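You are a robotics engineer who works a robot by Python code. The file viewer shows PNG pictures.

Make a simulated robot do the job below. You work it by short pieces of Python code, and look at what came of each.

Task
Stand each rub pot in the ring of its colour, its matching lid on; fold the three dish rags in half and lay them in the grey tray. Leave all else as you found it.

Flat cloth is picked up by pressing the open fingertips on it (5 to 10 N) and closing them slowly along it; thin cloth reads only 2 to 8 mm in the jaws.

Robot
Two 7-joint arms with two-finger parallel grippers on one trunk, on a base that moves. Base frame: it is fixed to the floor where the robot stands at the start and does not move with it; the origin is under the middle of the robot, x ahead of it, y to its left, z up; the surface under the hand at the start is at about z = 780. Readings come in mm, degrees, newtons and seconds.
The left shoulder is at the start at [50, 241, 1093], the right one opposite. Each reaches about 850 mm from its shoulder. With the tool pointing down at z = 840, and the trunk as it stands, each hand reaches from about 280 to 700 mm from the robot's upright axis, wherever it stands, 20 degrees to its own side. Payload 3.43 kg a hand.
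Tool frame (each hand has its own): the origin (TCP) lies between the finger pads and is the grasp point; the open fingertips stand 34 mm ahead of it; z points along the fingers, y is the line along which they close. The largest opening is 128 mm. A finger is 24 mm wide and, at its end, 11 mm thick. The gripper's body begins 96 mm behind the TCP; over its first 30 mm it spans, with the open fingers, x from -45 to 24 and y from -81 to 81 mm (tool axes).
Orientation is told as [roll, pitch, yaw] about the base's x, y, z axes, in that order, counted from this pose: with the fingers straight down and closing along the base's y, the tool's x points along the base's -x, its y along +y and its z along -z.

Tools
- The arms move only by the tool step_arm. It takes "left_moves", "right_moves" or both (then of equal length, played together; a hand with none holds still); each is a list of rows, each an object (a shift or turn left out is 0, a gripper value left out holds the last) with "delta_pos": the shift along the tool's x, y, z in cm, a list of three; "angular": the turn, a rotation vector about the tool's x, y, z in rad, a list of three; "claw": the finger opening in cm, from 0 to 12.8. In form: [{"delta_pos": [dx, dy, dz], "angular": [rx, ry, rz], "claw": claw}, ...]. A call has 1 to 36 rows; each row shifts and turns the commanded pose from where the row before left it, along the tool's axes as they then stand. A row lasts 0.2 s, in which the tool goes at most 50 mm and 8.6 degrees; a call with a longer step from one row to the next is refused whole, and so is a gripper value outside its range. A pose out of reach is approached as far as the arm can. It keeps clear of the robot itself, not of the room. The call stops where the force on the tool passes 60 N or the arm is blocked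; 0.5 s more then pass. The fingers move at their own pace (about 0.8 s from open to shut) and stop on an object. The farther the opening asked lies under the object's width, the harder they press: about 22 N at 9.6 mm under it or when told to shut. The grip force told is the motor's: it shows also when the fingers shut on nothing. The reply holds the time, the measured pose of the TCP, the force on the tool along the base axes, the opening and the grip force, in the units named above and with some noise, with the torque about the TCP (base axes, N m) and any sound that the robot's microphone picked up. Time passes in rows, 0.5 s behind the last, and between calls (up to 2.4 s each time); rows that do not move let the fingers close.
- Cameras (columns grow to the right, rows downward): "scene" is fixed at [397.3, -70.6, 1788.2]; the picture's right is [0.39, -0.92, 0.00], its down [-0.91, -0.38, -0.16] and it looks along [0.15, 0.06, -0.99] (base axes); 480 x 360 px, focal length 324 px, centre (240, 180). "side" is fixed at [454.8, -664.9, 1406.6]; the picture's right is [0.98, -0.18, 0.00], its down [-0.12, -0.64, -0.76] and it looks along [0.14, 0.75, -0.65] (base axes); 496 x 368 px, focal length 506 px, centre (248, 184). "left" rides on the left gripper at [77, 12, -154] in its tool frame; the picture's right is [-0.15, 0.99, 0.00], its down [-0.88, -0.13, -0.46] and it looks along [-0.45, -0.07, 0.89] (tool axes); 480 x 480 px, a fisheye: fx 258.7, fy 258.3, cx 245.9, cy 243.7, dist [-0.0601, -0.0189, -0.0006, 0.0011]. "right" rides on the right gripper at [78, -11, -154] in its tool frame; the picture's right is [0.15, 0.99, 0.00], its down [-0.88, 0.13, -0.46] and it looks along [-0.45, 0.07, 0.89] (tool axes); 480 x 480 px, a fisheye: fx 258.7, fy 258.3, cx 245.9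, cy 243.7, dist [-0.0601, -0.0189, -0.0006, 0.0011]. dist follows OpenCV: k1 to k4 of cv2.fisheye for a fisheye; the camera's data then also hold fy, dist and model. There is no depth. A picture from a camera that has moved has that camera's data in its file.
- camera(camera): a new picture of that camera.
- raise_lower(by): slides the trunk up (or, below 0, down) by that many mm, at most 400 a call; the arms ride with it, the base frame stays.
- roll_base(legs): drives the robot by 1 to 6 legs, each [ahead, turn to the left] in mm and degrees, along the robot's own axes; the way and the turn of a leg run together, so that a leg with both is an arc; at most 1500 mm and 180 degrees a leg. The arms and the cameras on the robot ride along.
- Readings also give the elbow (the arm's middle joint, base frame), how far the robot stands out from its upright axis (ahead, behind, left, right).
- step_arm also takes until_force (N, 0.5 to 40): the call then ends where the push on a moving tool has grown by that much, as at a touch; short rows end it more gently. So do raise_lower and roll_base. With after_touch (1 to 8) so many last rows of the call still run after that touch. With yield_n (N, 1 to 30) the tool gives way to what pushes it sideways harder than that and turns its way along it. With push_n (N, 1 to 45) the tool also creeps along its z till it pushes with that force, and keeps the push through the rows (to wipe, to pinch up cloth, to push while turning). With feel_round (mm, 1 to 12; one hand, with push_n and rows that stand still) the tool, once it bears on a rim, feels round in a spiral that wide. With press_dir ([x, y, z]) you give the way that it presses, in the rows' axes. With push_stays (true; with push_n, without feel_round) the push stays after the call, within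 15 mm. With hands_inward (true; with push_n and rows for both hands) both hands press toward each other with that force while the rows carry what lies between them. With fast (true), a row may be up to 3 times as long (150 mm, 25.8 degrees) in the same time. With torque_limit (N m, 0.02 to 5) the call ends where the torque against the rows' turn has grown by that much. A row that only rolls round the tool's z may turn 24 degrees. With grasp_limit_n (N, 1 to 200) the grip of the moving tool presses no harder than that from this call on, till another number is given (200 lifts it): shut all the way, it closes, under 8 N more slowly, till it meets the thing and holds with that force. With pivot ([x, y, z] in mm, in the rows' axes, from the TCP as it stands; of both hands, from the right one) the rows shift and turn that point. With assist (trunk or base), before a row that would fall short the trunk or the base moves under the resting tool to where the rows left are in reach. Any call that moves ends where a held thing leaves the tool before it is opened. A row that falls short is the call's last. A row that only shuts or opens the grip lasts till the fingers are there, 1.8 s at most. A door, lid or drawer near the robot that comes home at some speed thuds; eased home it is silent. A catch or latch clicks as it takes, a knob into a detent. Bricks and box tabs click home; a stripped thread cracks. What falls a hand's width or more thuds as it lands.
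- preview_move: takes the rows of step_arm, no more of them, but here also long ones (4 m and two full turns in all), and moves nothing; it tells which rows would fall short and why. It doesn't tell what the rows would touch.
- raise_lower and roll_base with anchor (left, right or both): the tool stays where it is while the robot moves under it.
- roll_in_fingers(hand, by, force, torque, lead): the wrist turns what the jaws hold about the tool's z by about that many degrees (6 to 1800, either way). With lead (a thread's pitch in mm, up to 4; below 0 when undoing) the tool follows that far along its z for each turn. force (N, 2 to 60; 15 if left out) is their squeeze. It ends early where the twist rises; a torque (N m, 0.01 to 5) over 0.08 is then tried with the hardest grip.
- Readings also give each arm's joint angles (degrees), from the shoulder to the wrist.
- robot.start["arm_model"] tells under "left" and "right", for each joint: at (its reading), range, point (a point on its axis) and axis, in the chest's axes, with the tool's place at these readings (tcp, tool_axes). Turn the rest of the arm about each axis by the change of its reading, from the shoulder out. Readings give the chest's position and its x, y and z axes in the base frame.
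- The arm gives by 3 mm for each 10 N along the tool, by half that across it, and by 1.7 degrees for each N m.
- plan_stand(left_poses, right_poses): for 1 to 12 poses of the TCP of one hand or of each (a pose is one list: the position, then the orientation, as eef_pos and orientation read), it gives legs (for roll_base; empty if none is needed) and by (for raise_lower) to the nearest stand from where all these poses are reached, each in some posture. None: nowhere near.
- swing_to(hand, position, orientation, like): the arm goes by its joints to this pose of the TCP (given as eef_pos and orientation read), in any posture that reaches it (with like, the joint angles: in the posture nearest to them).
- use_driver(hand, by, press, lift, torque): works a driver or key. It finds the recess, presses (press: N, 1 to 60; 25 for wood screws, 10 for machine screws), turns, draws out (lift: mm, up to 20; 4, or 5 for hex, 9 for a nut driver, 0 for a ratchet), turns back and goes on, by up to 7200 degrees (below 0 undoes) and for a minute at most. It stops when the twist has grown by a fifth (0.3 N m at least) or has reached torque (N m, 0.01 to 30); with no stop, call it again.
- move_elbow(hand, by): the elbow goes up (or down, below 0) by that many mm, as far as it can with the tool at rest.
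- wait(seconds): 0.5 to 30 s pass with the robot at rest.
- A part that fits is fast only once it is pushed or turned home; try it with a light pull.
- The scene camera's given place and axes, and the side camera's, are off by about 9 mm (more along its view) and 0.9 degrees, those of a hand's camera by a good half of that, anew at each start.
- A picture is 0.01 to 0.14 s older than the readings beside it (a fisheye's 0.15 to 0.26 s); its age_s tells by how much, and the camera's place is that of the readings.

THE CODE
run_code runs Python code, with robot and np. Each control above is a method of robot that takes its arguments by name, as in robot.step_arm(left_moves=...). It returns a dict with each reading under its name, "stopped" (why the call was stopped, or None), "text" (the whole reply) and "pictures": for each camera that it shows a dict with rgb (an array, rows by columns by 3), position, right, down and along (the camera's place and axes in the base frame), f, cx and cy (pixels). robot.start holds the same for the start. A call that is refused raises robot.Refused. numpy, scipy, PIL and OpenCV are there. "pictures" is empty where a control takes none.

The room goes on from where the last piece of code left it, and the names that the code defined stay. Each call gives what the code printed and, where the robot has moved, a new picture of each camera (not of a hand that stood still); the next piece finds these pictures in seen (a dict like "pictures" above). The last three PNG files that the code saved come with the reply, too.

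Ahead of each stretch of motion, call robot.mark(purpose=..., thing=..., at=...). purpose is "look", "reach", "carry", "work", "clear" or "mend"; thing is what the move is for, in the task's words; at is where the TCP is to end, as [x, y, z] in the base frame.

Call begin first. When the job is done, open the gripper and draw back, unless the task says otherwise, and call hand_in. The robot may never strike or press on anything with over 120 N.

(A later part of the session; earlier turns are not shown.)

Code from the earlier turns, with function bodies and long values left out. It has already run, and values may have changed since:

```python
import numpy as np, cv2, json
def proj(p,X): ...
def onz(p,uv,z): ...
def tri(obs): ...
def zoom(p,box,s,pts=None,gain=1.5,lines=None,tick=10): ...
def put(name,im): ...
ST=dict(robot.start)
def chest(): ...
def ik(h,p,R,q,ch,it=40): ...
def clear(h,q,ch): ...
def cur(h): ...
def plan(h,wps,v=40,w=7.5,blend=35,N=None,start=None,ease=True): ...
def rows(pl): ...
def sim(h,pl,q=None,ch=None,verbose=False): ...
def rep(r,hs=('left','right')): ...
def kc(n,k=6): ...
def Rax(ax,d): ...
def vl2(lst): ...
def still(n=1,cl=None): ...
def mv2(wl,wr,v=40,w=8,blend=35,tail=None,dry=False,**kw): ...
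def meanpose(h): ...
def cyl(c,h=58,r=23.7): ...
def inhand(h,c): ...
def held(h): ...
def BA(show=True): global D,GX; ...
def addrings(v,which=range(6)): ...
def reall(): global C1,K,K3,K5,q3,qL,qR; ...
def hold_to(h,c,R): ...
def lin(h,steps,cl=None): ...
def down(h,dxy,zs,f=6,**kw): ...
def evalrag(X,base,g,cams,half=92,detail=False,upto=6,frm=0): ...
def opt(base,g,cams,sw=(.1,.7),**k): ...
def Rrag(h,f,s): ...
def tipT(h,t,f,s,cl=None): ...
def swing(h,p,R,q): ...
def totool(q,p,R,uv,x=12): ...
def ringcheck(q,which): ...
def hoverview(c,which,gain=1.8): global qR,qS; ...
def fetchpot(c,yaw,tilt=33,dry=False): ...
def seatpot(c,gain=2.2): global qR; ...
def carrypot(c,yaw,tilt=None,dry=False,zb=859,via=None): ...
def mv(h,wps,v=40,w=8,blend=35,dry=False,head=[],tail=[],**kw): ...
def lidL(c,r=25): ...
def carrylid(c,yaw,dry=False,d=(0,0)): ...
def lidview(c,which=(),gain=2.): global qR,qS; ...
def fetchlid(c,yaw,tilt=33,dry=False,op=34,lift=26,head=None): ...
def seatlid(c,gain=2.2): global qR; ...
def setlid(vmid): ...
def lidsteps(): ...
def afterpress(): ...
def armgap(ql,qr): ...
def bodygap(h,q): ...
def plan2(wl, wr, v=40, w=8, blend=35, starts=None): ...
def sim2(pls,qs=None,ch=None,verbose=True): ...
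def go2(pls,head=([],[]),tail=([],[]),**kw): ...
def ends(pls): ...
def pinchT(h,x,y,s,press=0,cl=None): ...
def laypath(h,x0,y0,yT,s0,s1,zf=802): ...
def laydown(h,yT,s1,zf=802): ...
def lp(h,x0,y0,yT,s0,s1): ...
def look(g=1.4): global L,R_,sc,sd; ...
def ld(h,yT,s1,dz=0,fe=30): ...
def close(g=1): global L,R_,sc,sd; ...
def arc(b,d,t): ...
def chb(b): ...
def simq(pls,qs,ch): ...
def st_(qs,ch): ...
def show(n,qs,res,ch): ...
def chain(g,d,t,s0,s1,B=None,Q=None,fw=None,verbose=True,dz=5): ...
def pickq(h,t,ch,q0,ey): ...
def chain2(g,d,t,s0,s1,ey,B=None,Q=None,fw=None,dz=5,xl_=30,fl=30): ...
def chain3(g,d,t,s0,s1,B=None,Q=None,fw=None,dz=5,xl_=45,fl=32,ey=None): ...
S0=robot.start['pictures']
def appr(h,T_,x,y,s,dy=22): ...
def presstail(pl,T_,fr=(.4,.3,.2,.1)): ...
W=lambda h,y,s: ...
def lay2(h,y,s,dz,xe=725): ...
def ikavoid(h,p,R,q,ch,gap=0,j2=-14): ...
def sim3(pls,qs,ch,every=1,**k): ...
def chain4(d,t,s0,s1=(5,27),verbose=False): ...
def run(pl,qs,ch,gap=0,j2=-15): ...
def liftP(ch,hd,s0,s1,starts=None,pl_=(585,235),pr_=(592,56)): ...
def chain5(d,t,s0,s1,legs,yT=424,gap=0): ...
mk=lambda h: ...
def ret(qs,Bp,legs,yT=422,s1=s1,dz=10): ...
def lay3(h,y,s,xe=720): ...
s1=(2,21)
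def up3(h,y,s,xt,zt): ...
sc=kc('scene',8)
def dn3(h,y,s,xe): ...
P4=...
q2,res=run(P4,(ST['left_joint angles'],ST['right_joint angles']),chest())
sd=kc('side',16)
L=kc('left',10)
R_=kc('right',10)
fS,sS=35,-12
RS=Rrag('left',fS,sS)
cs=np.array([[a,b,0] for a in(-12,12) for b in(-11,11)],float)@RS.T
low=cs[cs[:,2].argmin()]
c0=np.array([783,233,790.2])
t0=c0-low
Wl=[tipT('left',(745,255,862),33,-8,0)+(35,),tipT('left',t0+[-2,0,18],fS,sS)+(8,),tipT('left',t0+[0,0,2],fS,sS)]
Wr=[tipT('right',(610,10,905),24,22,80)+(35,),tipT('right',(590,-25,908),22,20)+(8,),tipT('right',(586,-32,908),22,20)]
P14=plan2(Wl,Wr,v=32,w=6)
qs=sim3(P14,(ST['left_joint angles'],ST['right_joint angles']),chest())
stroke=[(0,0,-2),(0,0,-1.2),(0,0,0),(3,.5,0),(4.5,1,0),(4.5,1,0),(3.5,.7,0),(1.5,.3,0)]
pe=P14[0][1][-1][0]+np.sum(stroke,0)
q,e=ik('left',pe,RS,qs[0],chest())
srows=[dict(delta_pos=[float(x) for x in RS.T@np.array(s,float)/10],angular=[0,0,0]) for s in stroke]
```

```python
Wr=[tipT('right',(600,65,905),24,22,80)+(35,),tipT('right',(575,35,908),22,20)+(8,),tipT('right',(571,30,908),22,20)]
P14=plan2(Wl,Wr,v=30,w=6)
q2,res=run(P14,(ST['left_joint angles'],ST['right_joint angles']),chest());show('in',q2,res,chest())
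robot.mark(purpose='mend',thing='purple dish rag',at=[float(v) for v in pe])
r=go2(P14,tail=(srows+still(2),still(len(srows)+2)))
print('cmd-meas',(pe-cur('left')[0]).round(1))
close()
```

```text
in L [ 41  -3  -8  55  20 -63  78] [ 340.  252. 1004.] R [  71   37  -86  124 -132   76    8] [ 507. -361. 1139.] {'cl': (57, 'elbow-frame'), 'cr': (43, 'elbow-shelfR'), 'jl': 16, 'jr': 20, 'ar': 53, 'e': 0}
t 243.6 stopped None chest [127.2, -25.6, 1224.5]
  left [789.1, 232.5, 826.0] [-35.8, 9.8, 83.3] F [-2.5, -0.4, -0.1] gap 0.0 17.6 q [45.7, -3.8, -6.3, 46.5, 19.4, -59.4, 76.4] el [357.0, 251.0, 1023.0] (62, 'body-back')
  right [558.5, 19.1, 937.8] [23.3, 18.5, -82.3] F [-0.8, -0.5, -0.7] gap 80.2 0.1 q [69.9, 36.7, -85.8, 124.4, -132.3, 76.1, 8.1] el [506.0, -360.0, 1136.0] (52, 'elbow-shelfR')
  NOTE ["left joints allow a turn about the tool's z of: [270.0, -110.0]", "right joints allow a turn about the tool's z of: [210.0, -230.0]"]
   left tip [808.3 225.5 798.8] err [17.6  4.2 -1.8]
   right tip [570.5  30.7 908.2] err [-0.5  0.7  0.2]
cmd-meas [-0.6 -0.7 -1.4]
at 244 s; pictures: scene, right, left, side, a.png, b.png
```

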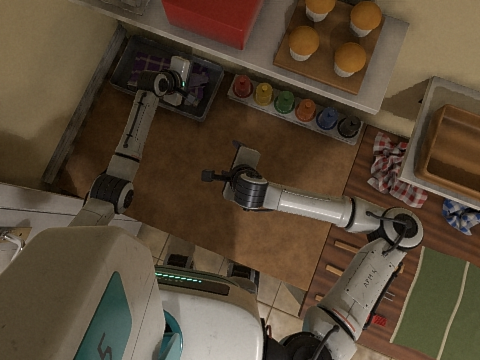

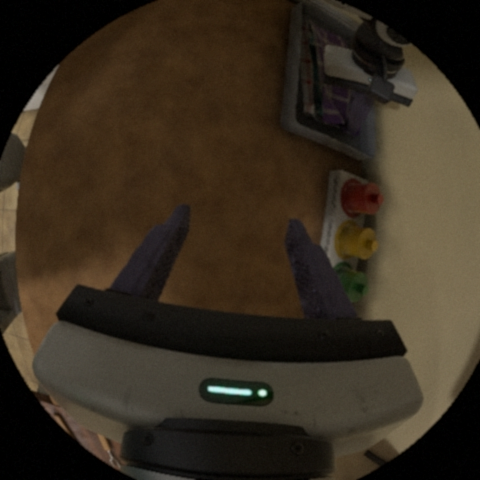

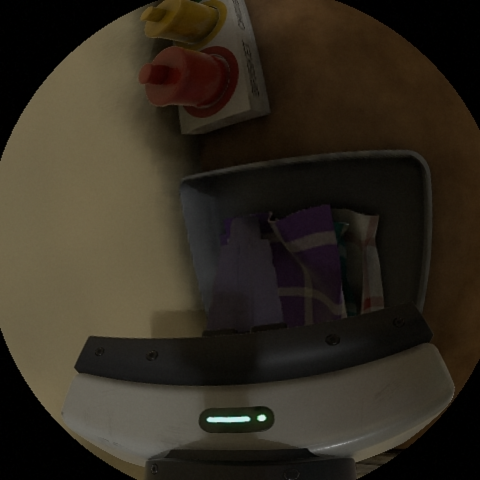

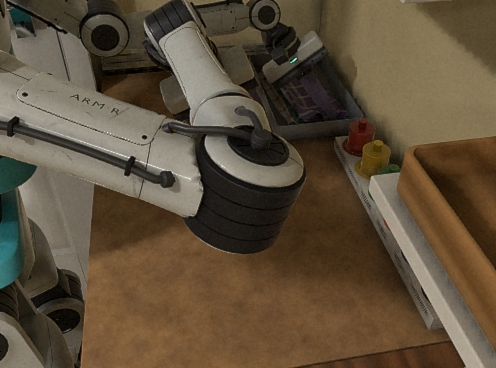

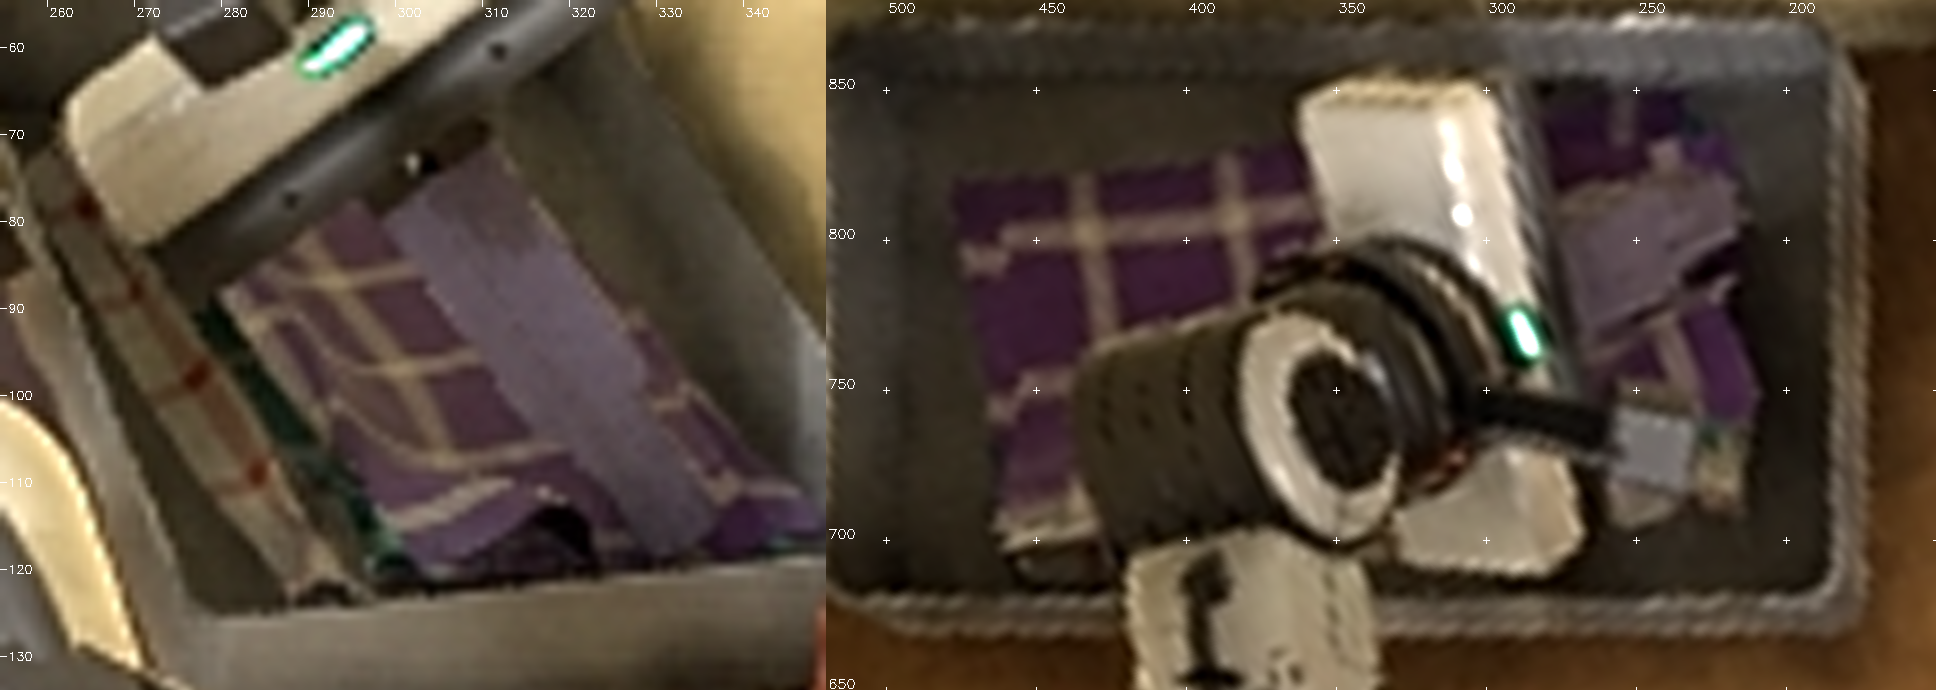

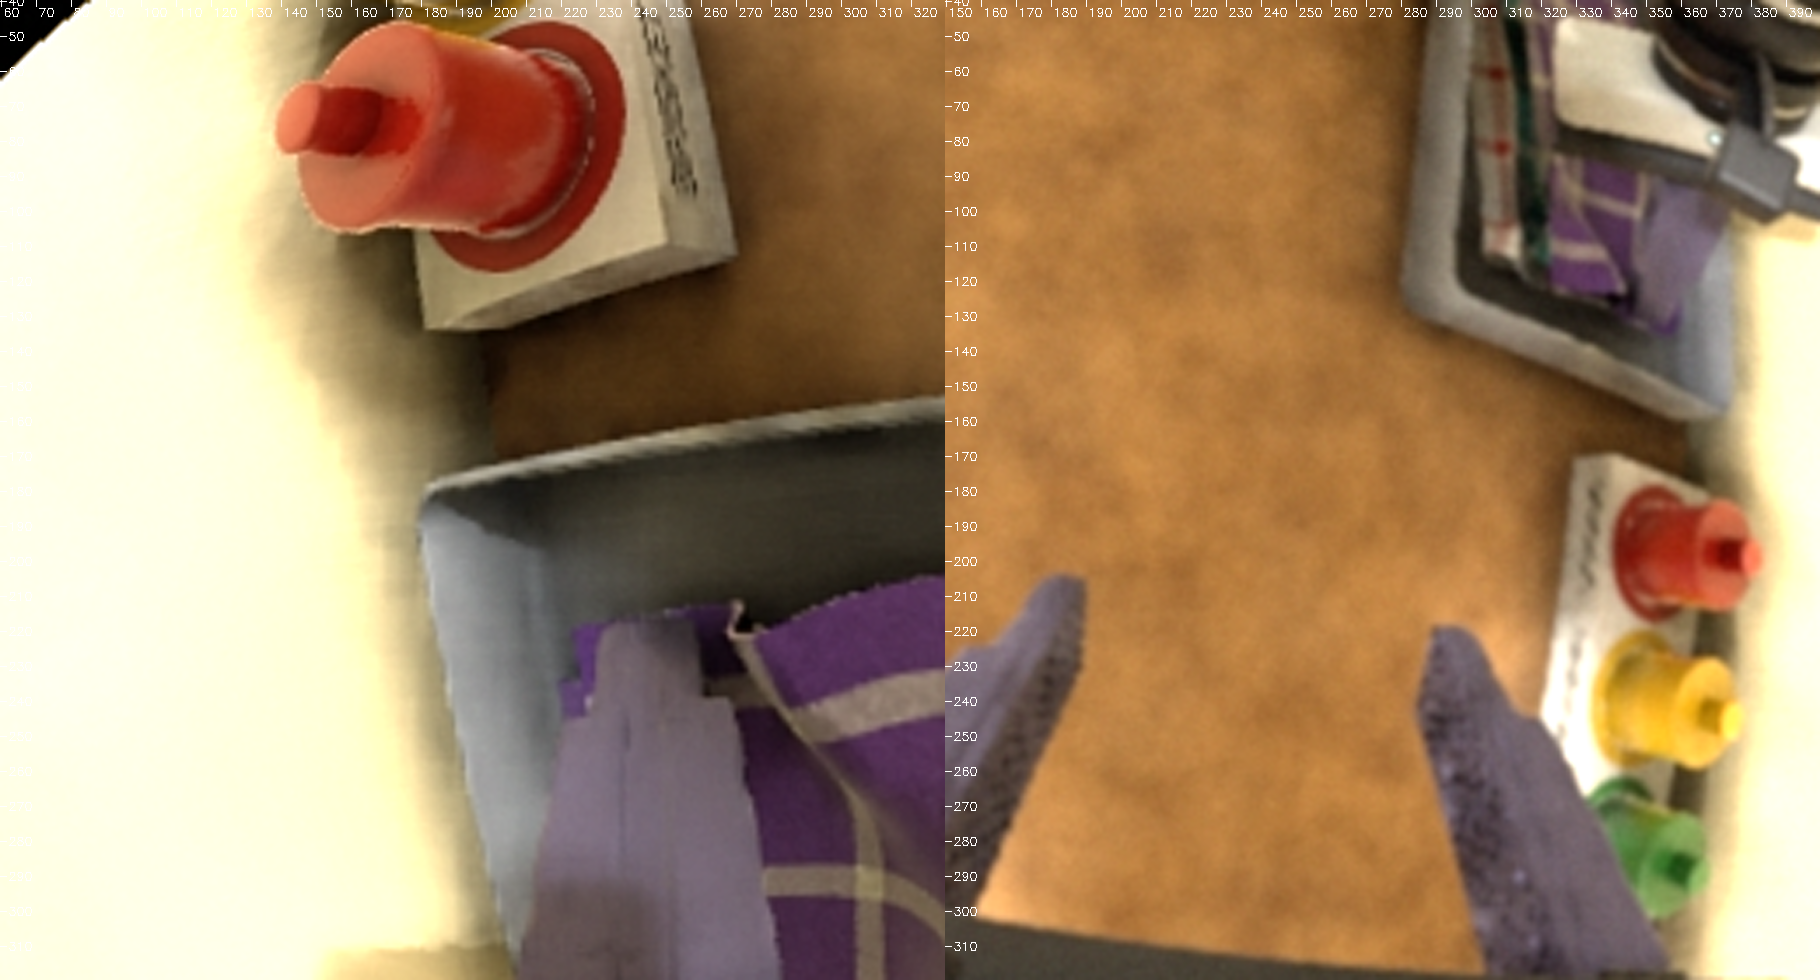

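```python
back=[(-2,-.4,0),(-4,-.9,0),(-4.5,-1,0),(-3.5,-.8,0),(-1.5,-.3,0),(0,0,3),(0,0,8)]
brows=[dict(delta_pos=[float(x) for x in RS.T@np.array(s,float)/10],angular=[0,0,0]) for s in back]
ps=pe+np.sum(back,0)
Wl=[tipT('left',(782,226,850),fS,sS)+(20,),tipT('left',(720,255,890),32,-6,80)+(40,),tipT('left',(630,290,908),28,0)]
pl=plan('left',Wl,v=32,w=6,start=(ps,RS))
q=sim('left',pl)
qq=np.array(ST['left_joint angles']);g=[]
for p,R,_ in pl[1]:
    qq,e=ik('left',p,R,qq,chest());g.append((armgap(qq,ST['right_joint angles'])[0],bodygap('left',qq)[0]))
print(g)
robot.mark(purpose='mend',thing='purple dish rag',at=[float(v) for v in ps])
r=rep(robot.step_arm(left_moves=brows[:5]),('left',))
robot.mark(purpose='clear',thing='dish rags in the grey tray',at=[float(v) for v in Wl[-1][0]])
r=rep(robot.step_arm(left_moves=brows[5:]+rows(pl)+still(2)))
close()
```

```text
sim left 10 rows; clear (79, 'wrist-shelf') err 0.1 jmargin 10 end q [  27.    5.   -7.  107.   12. -105.   89.] elbow [269. 282. 958.]
[(161, 68), (165, 68), (166, 67), (163, 65), (152, 64), (141, 65), (132, 66), (127, 67), (125, 69), (124, 70)]
t 245.2 stopped None chest [127.3, -25.6, 1224.5]
  left [773.8, 229.0, 825.3] [-35.8, 9.7, 83.4] F [-1.1, 1.4, 1.0] gap 0.0 17.5 q [41.4, -3.5, -6.6, 54.0, 18.5, -62.2, 77.7] el [341.0, 249.0, 1006.0] (74, 'body-table')
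  NOTE ["left joints allow a turn about the tool's z of: [280.0, -100.0]"]
t 248.0 stopped None chest [127.5, -25.6, 1225.0]
  left [614.1, 289.5, 938.0] [-28.5, 0.0, 90.2] F [-1.1, -0.6, 0.3] gap 79.6 0.0 q [26.5, 6.6, -8.3, 107.5, 12.6, -103.9, 90.6] el [267.0, 287.0, 958.0] (76, 'elbow-handle')
  right [558.7, 19.0, 937.7] [23.3, 18.5, -82.3] F [-0.7, -0.6, -0.7] gap 80.2 0.0 q [69.8, 36.7, -85.8, 124.4, -132.4, 76.1, 8.1] el [506.0, -361.0, 1136.0] (52, 'elbow-shelfR')
  NOTE ["left joints allow a turn about the tool's z of: [310.0, -90.0]"]
at 248 s; pictures: scene, left, side, a.png, b.png
```

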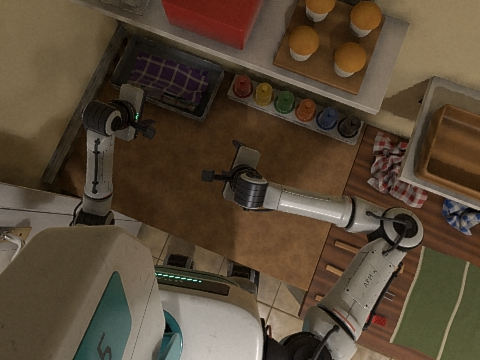

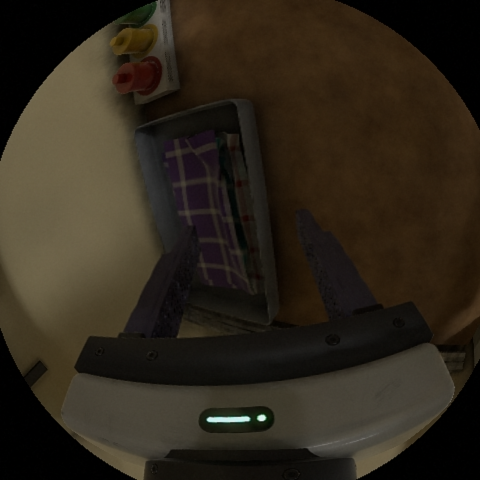

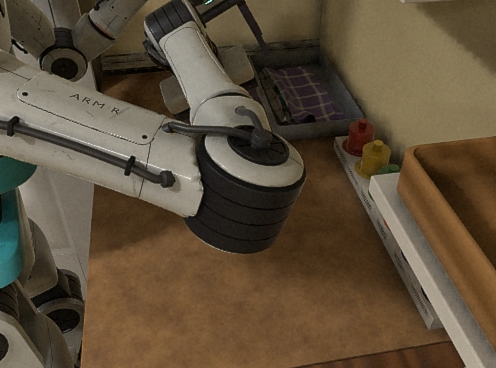

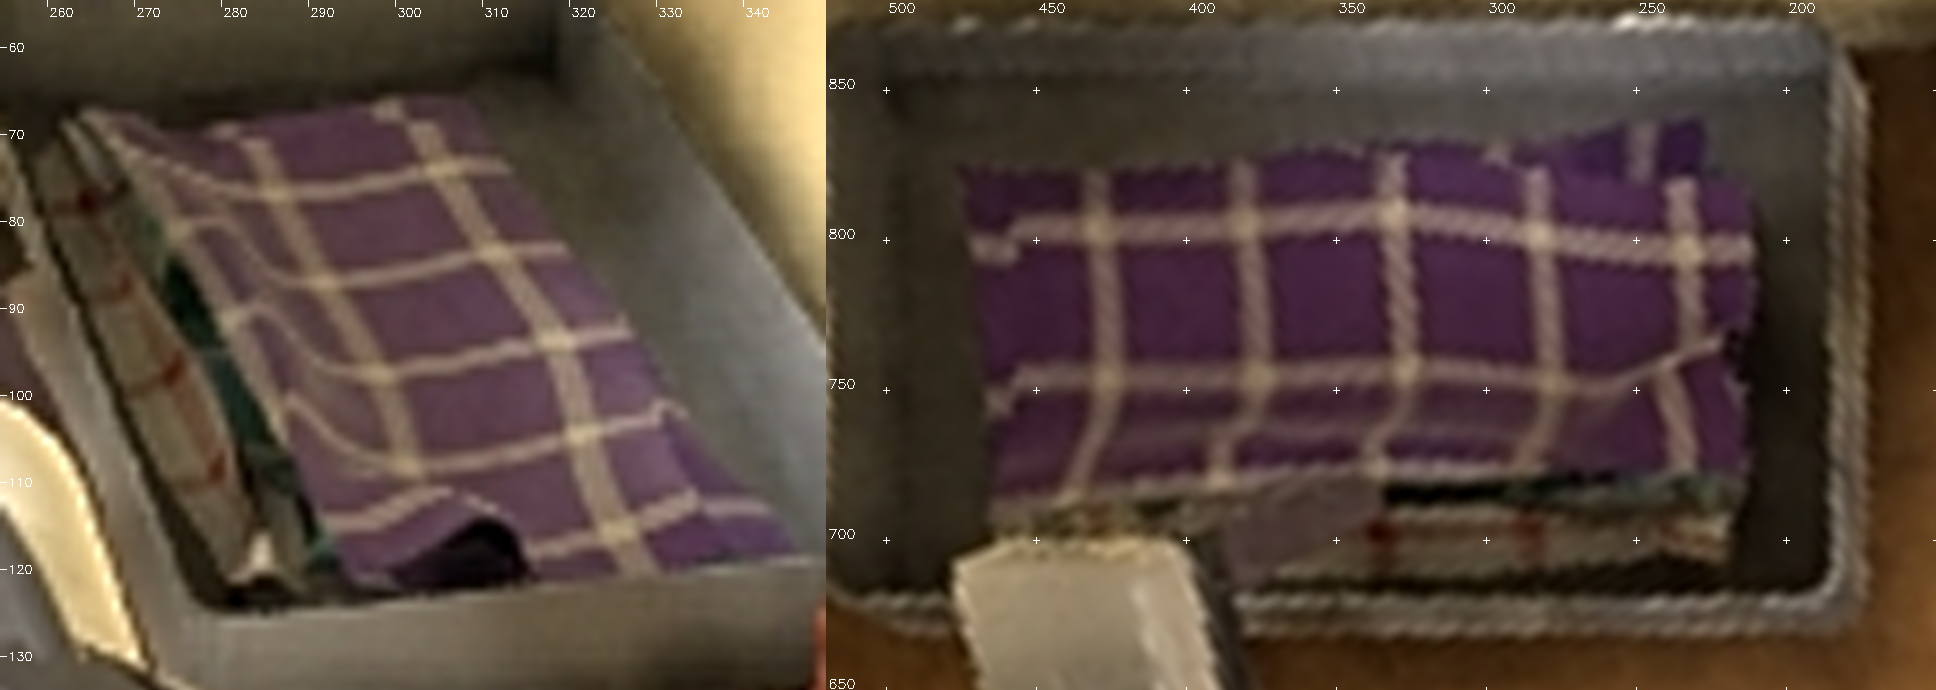

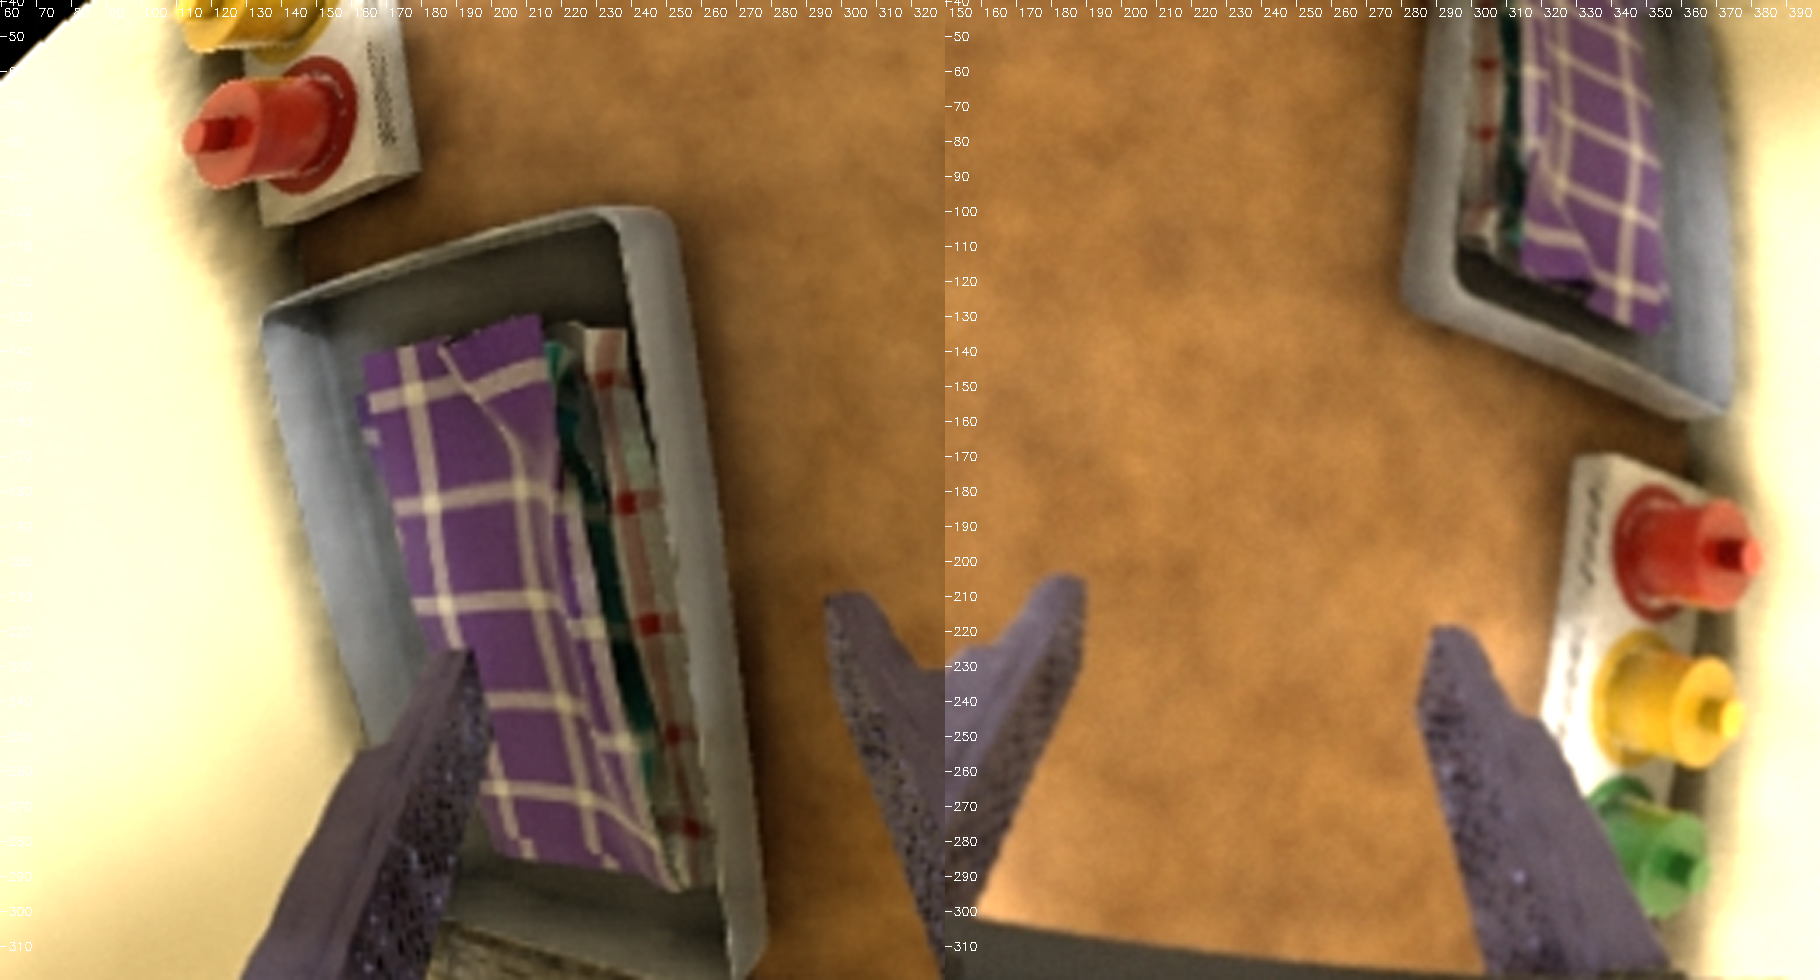

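```python
sc=kc('scene',12);sd=kc('side',12)
up=lambda im:cv2.resize(np.clip(im.astype(float)*1.35,0,255).astype(np.uint8),(960,720),interpolation=cv2.INTER_CUBIC)
put('a.png',np.hstack([up(S0['scene']['rgb']),up(sc['rgb'])]))
put('b.png',zoom(sc,(100,20,380,160),6.5,gain=1.7,tick=0))
put('c.png',np.hstack([up(S0['side']['rgb']),up(sd['rgb'])]))
```

```text
at 248 s; pictures: a.png, b.png, c.png
```

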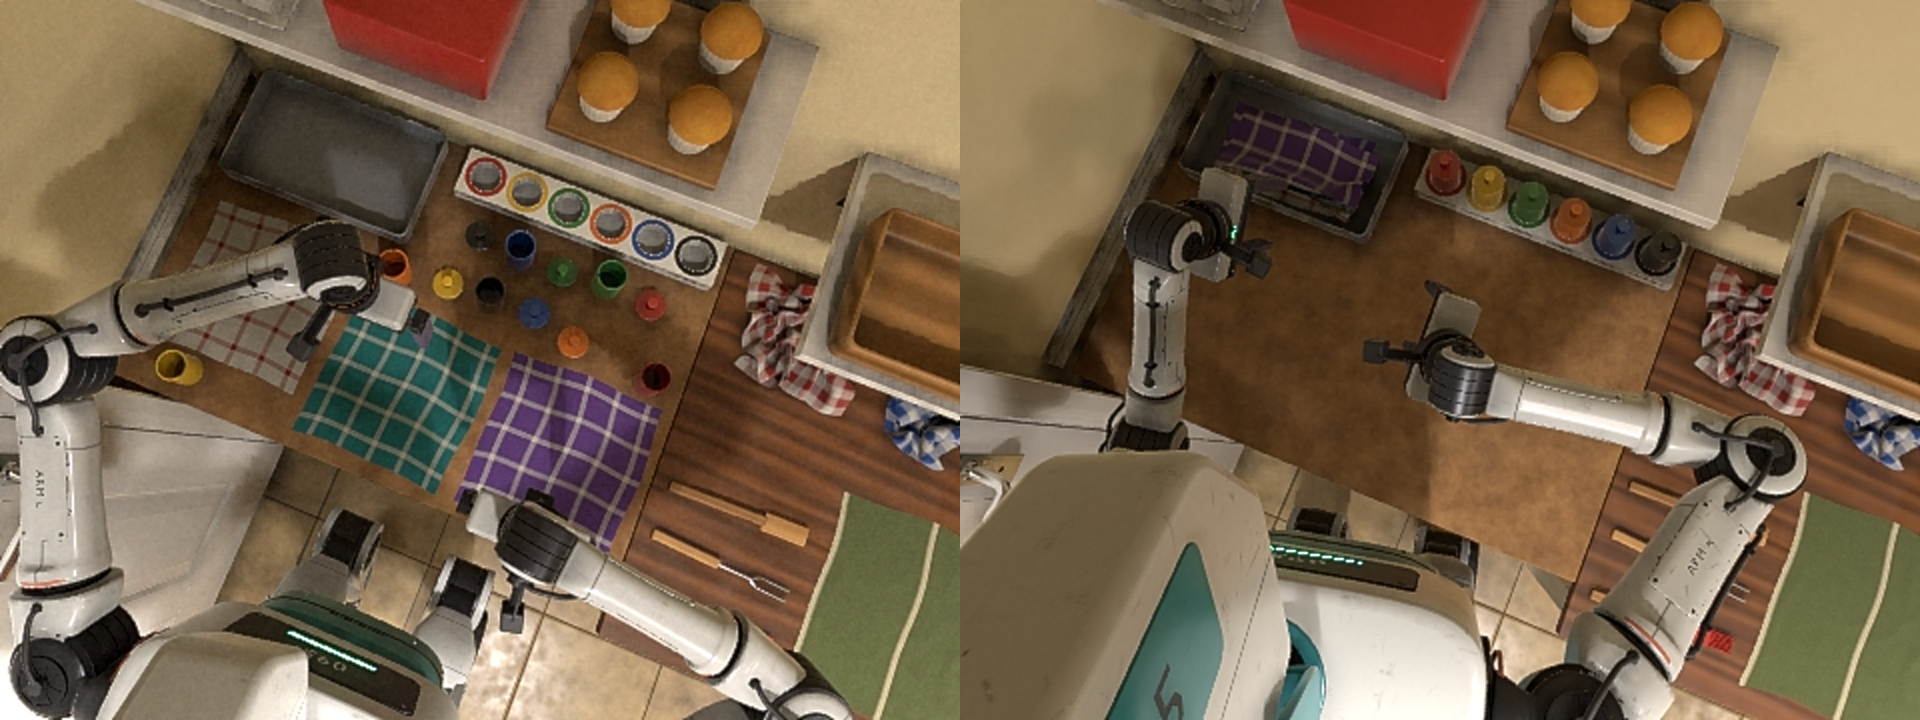

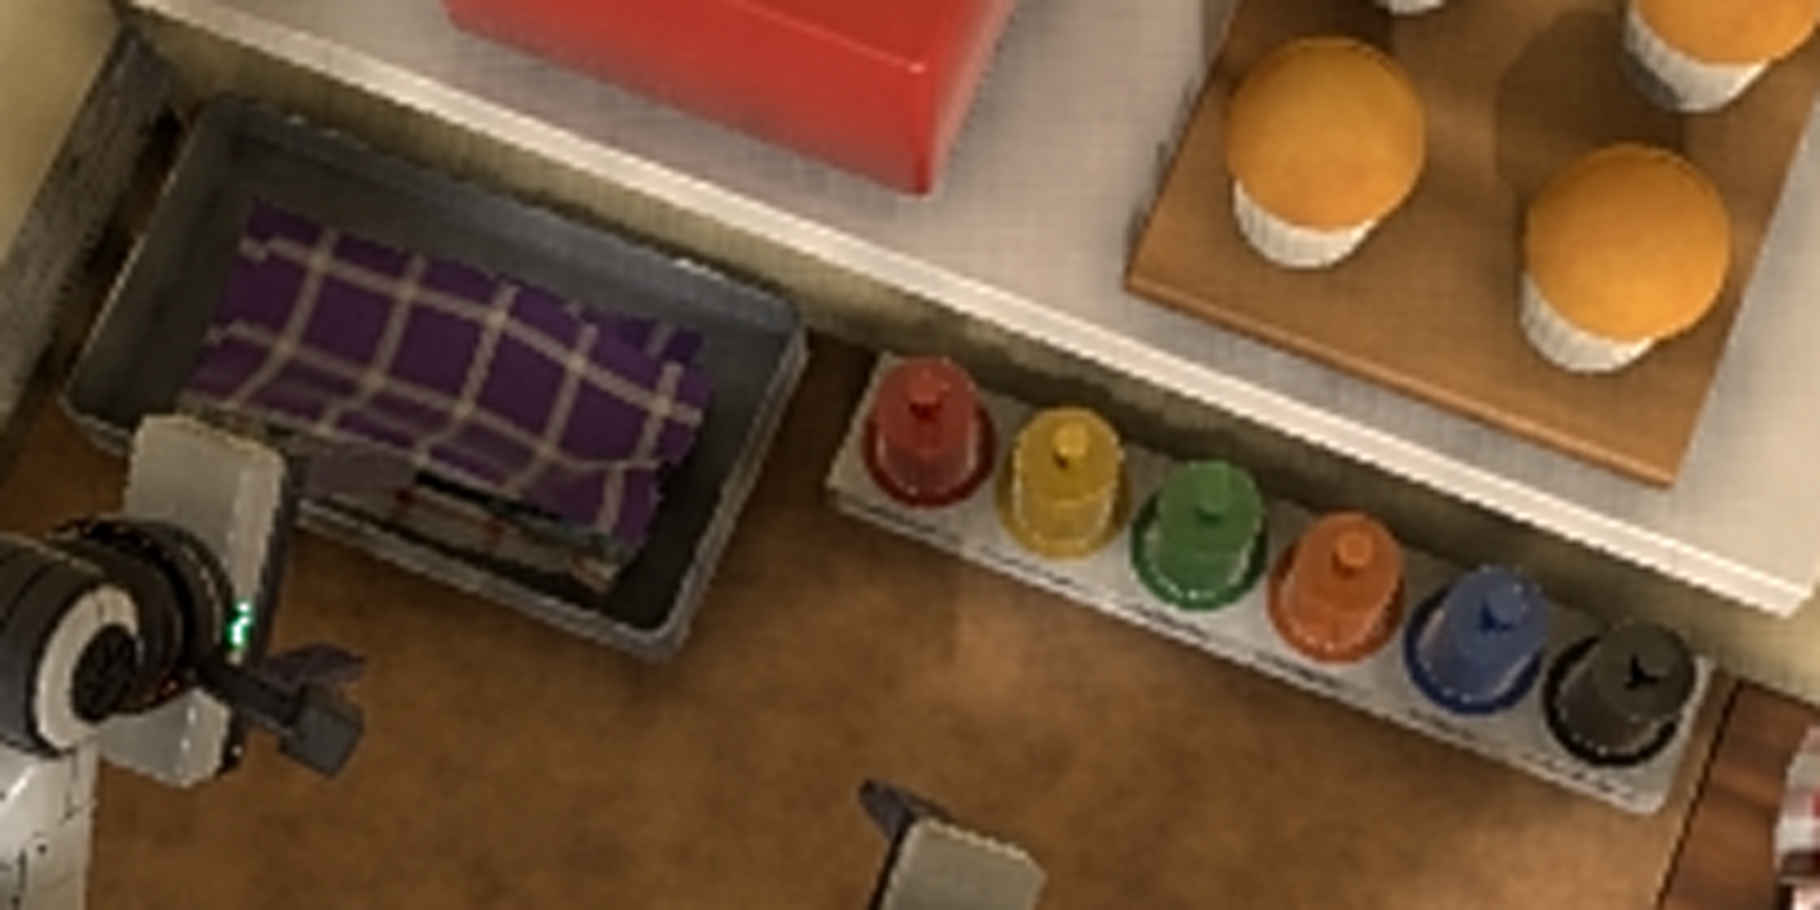

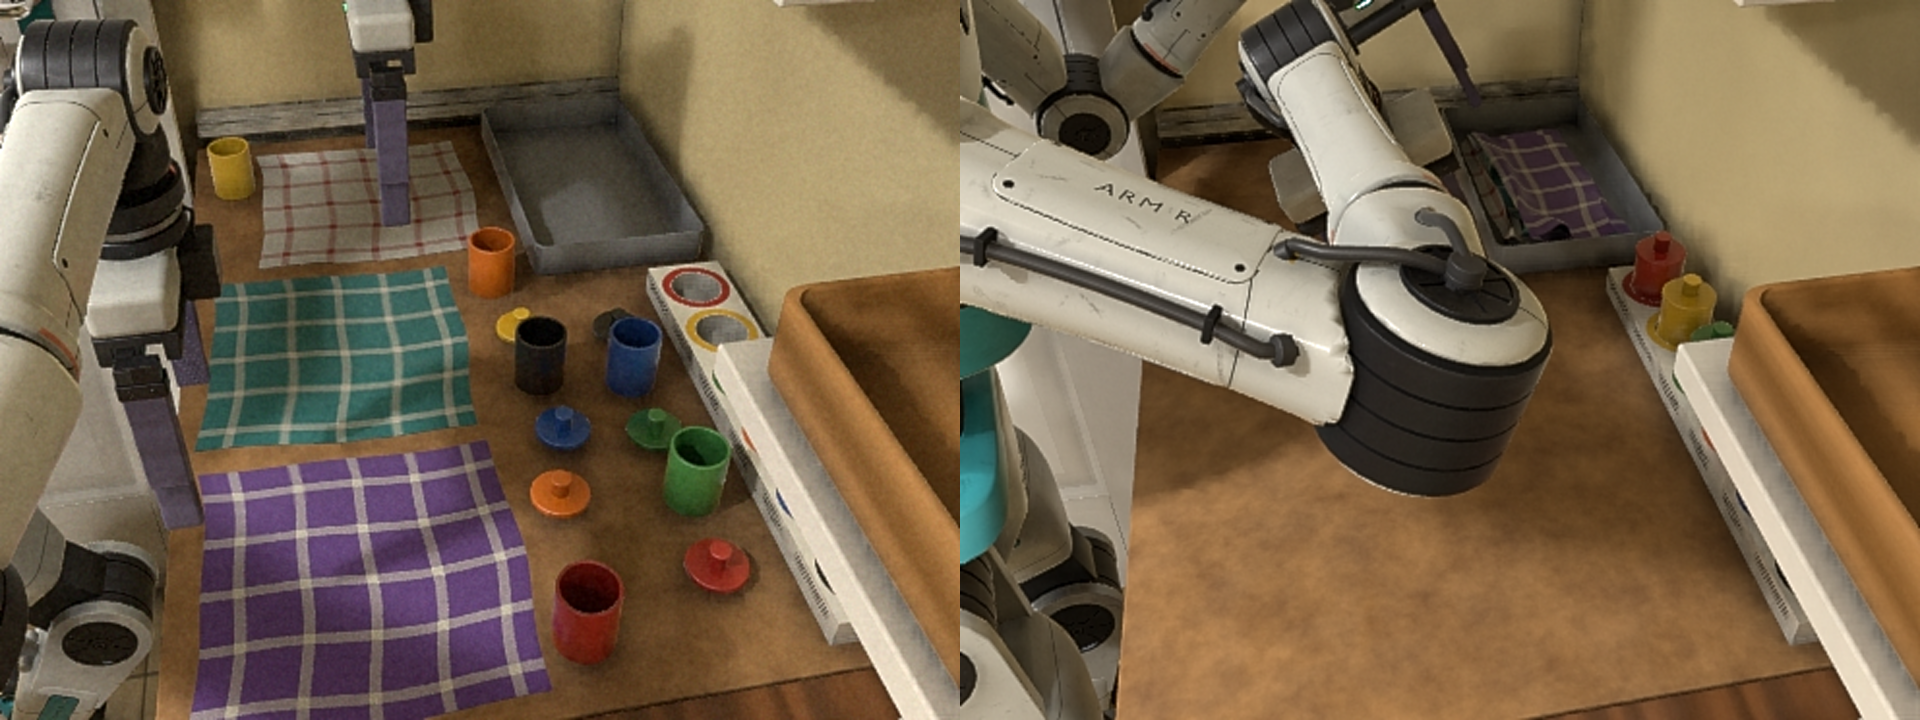

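Request:
hand_in()

```text
Handed in.
```

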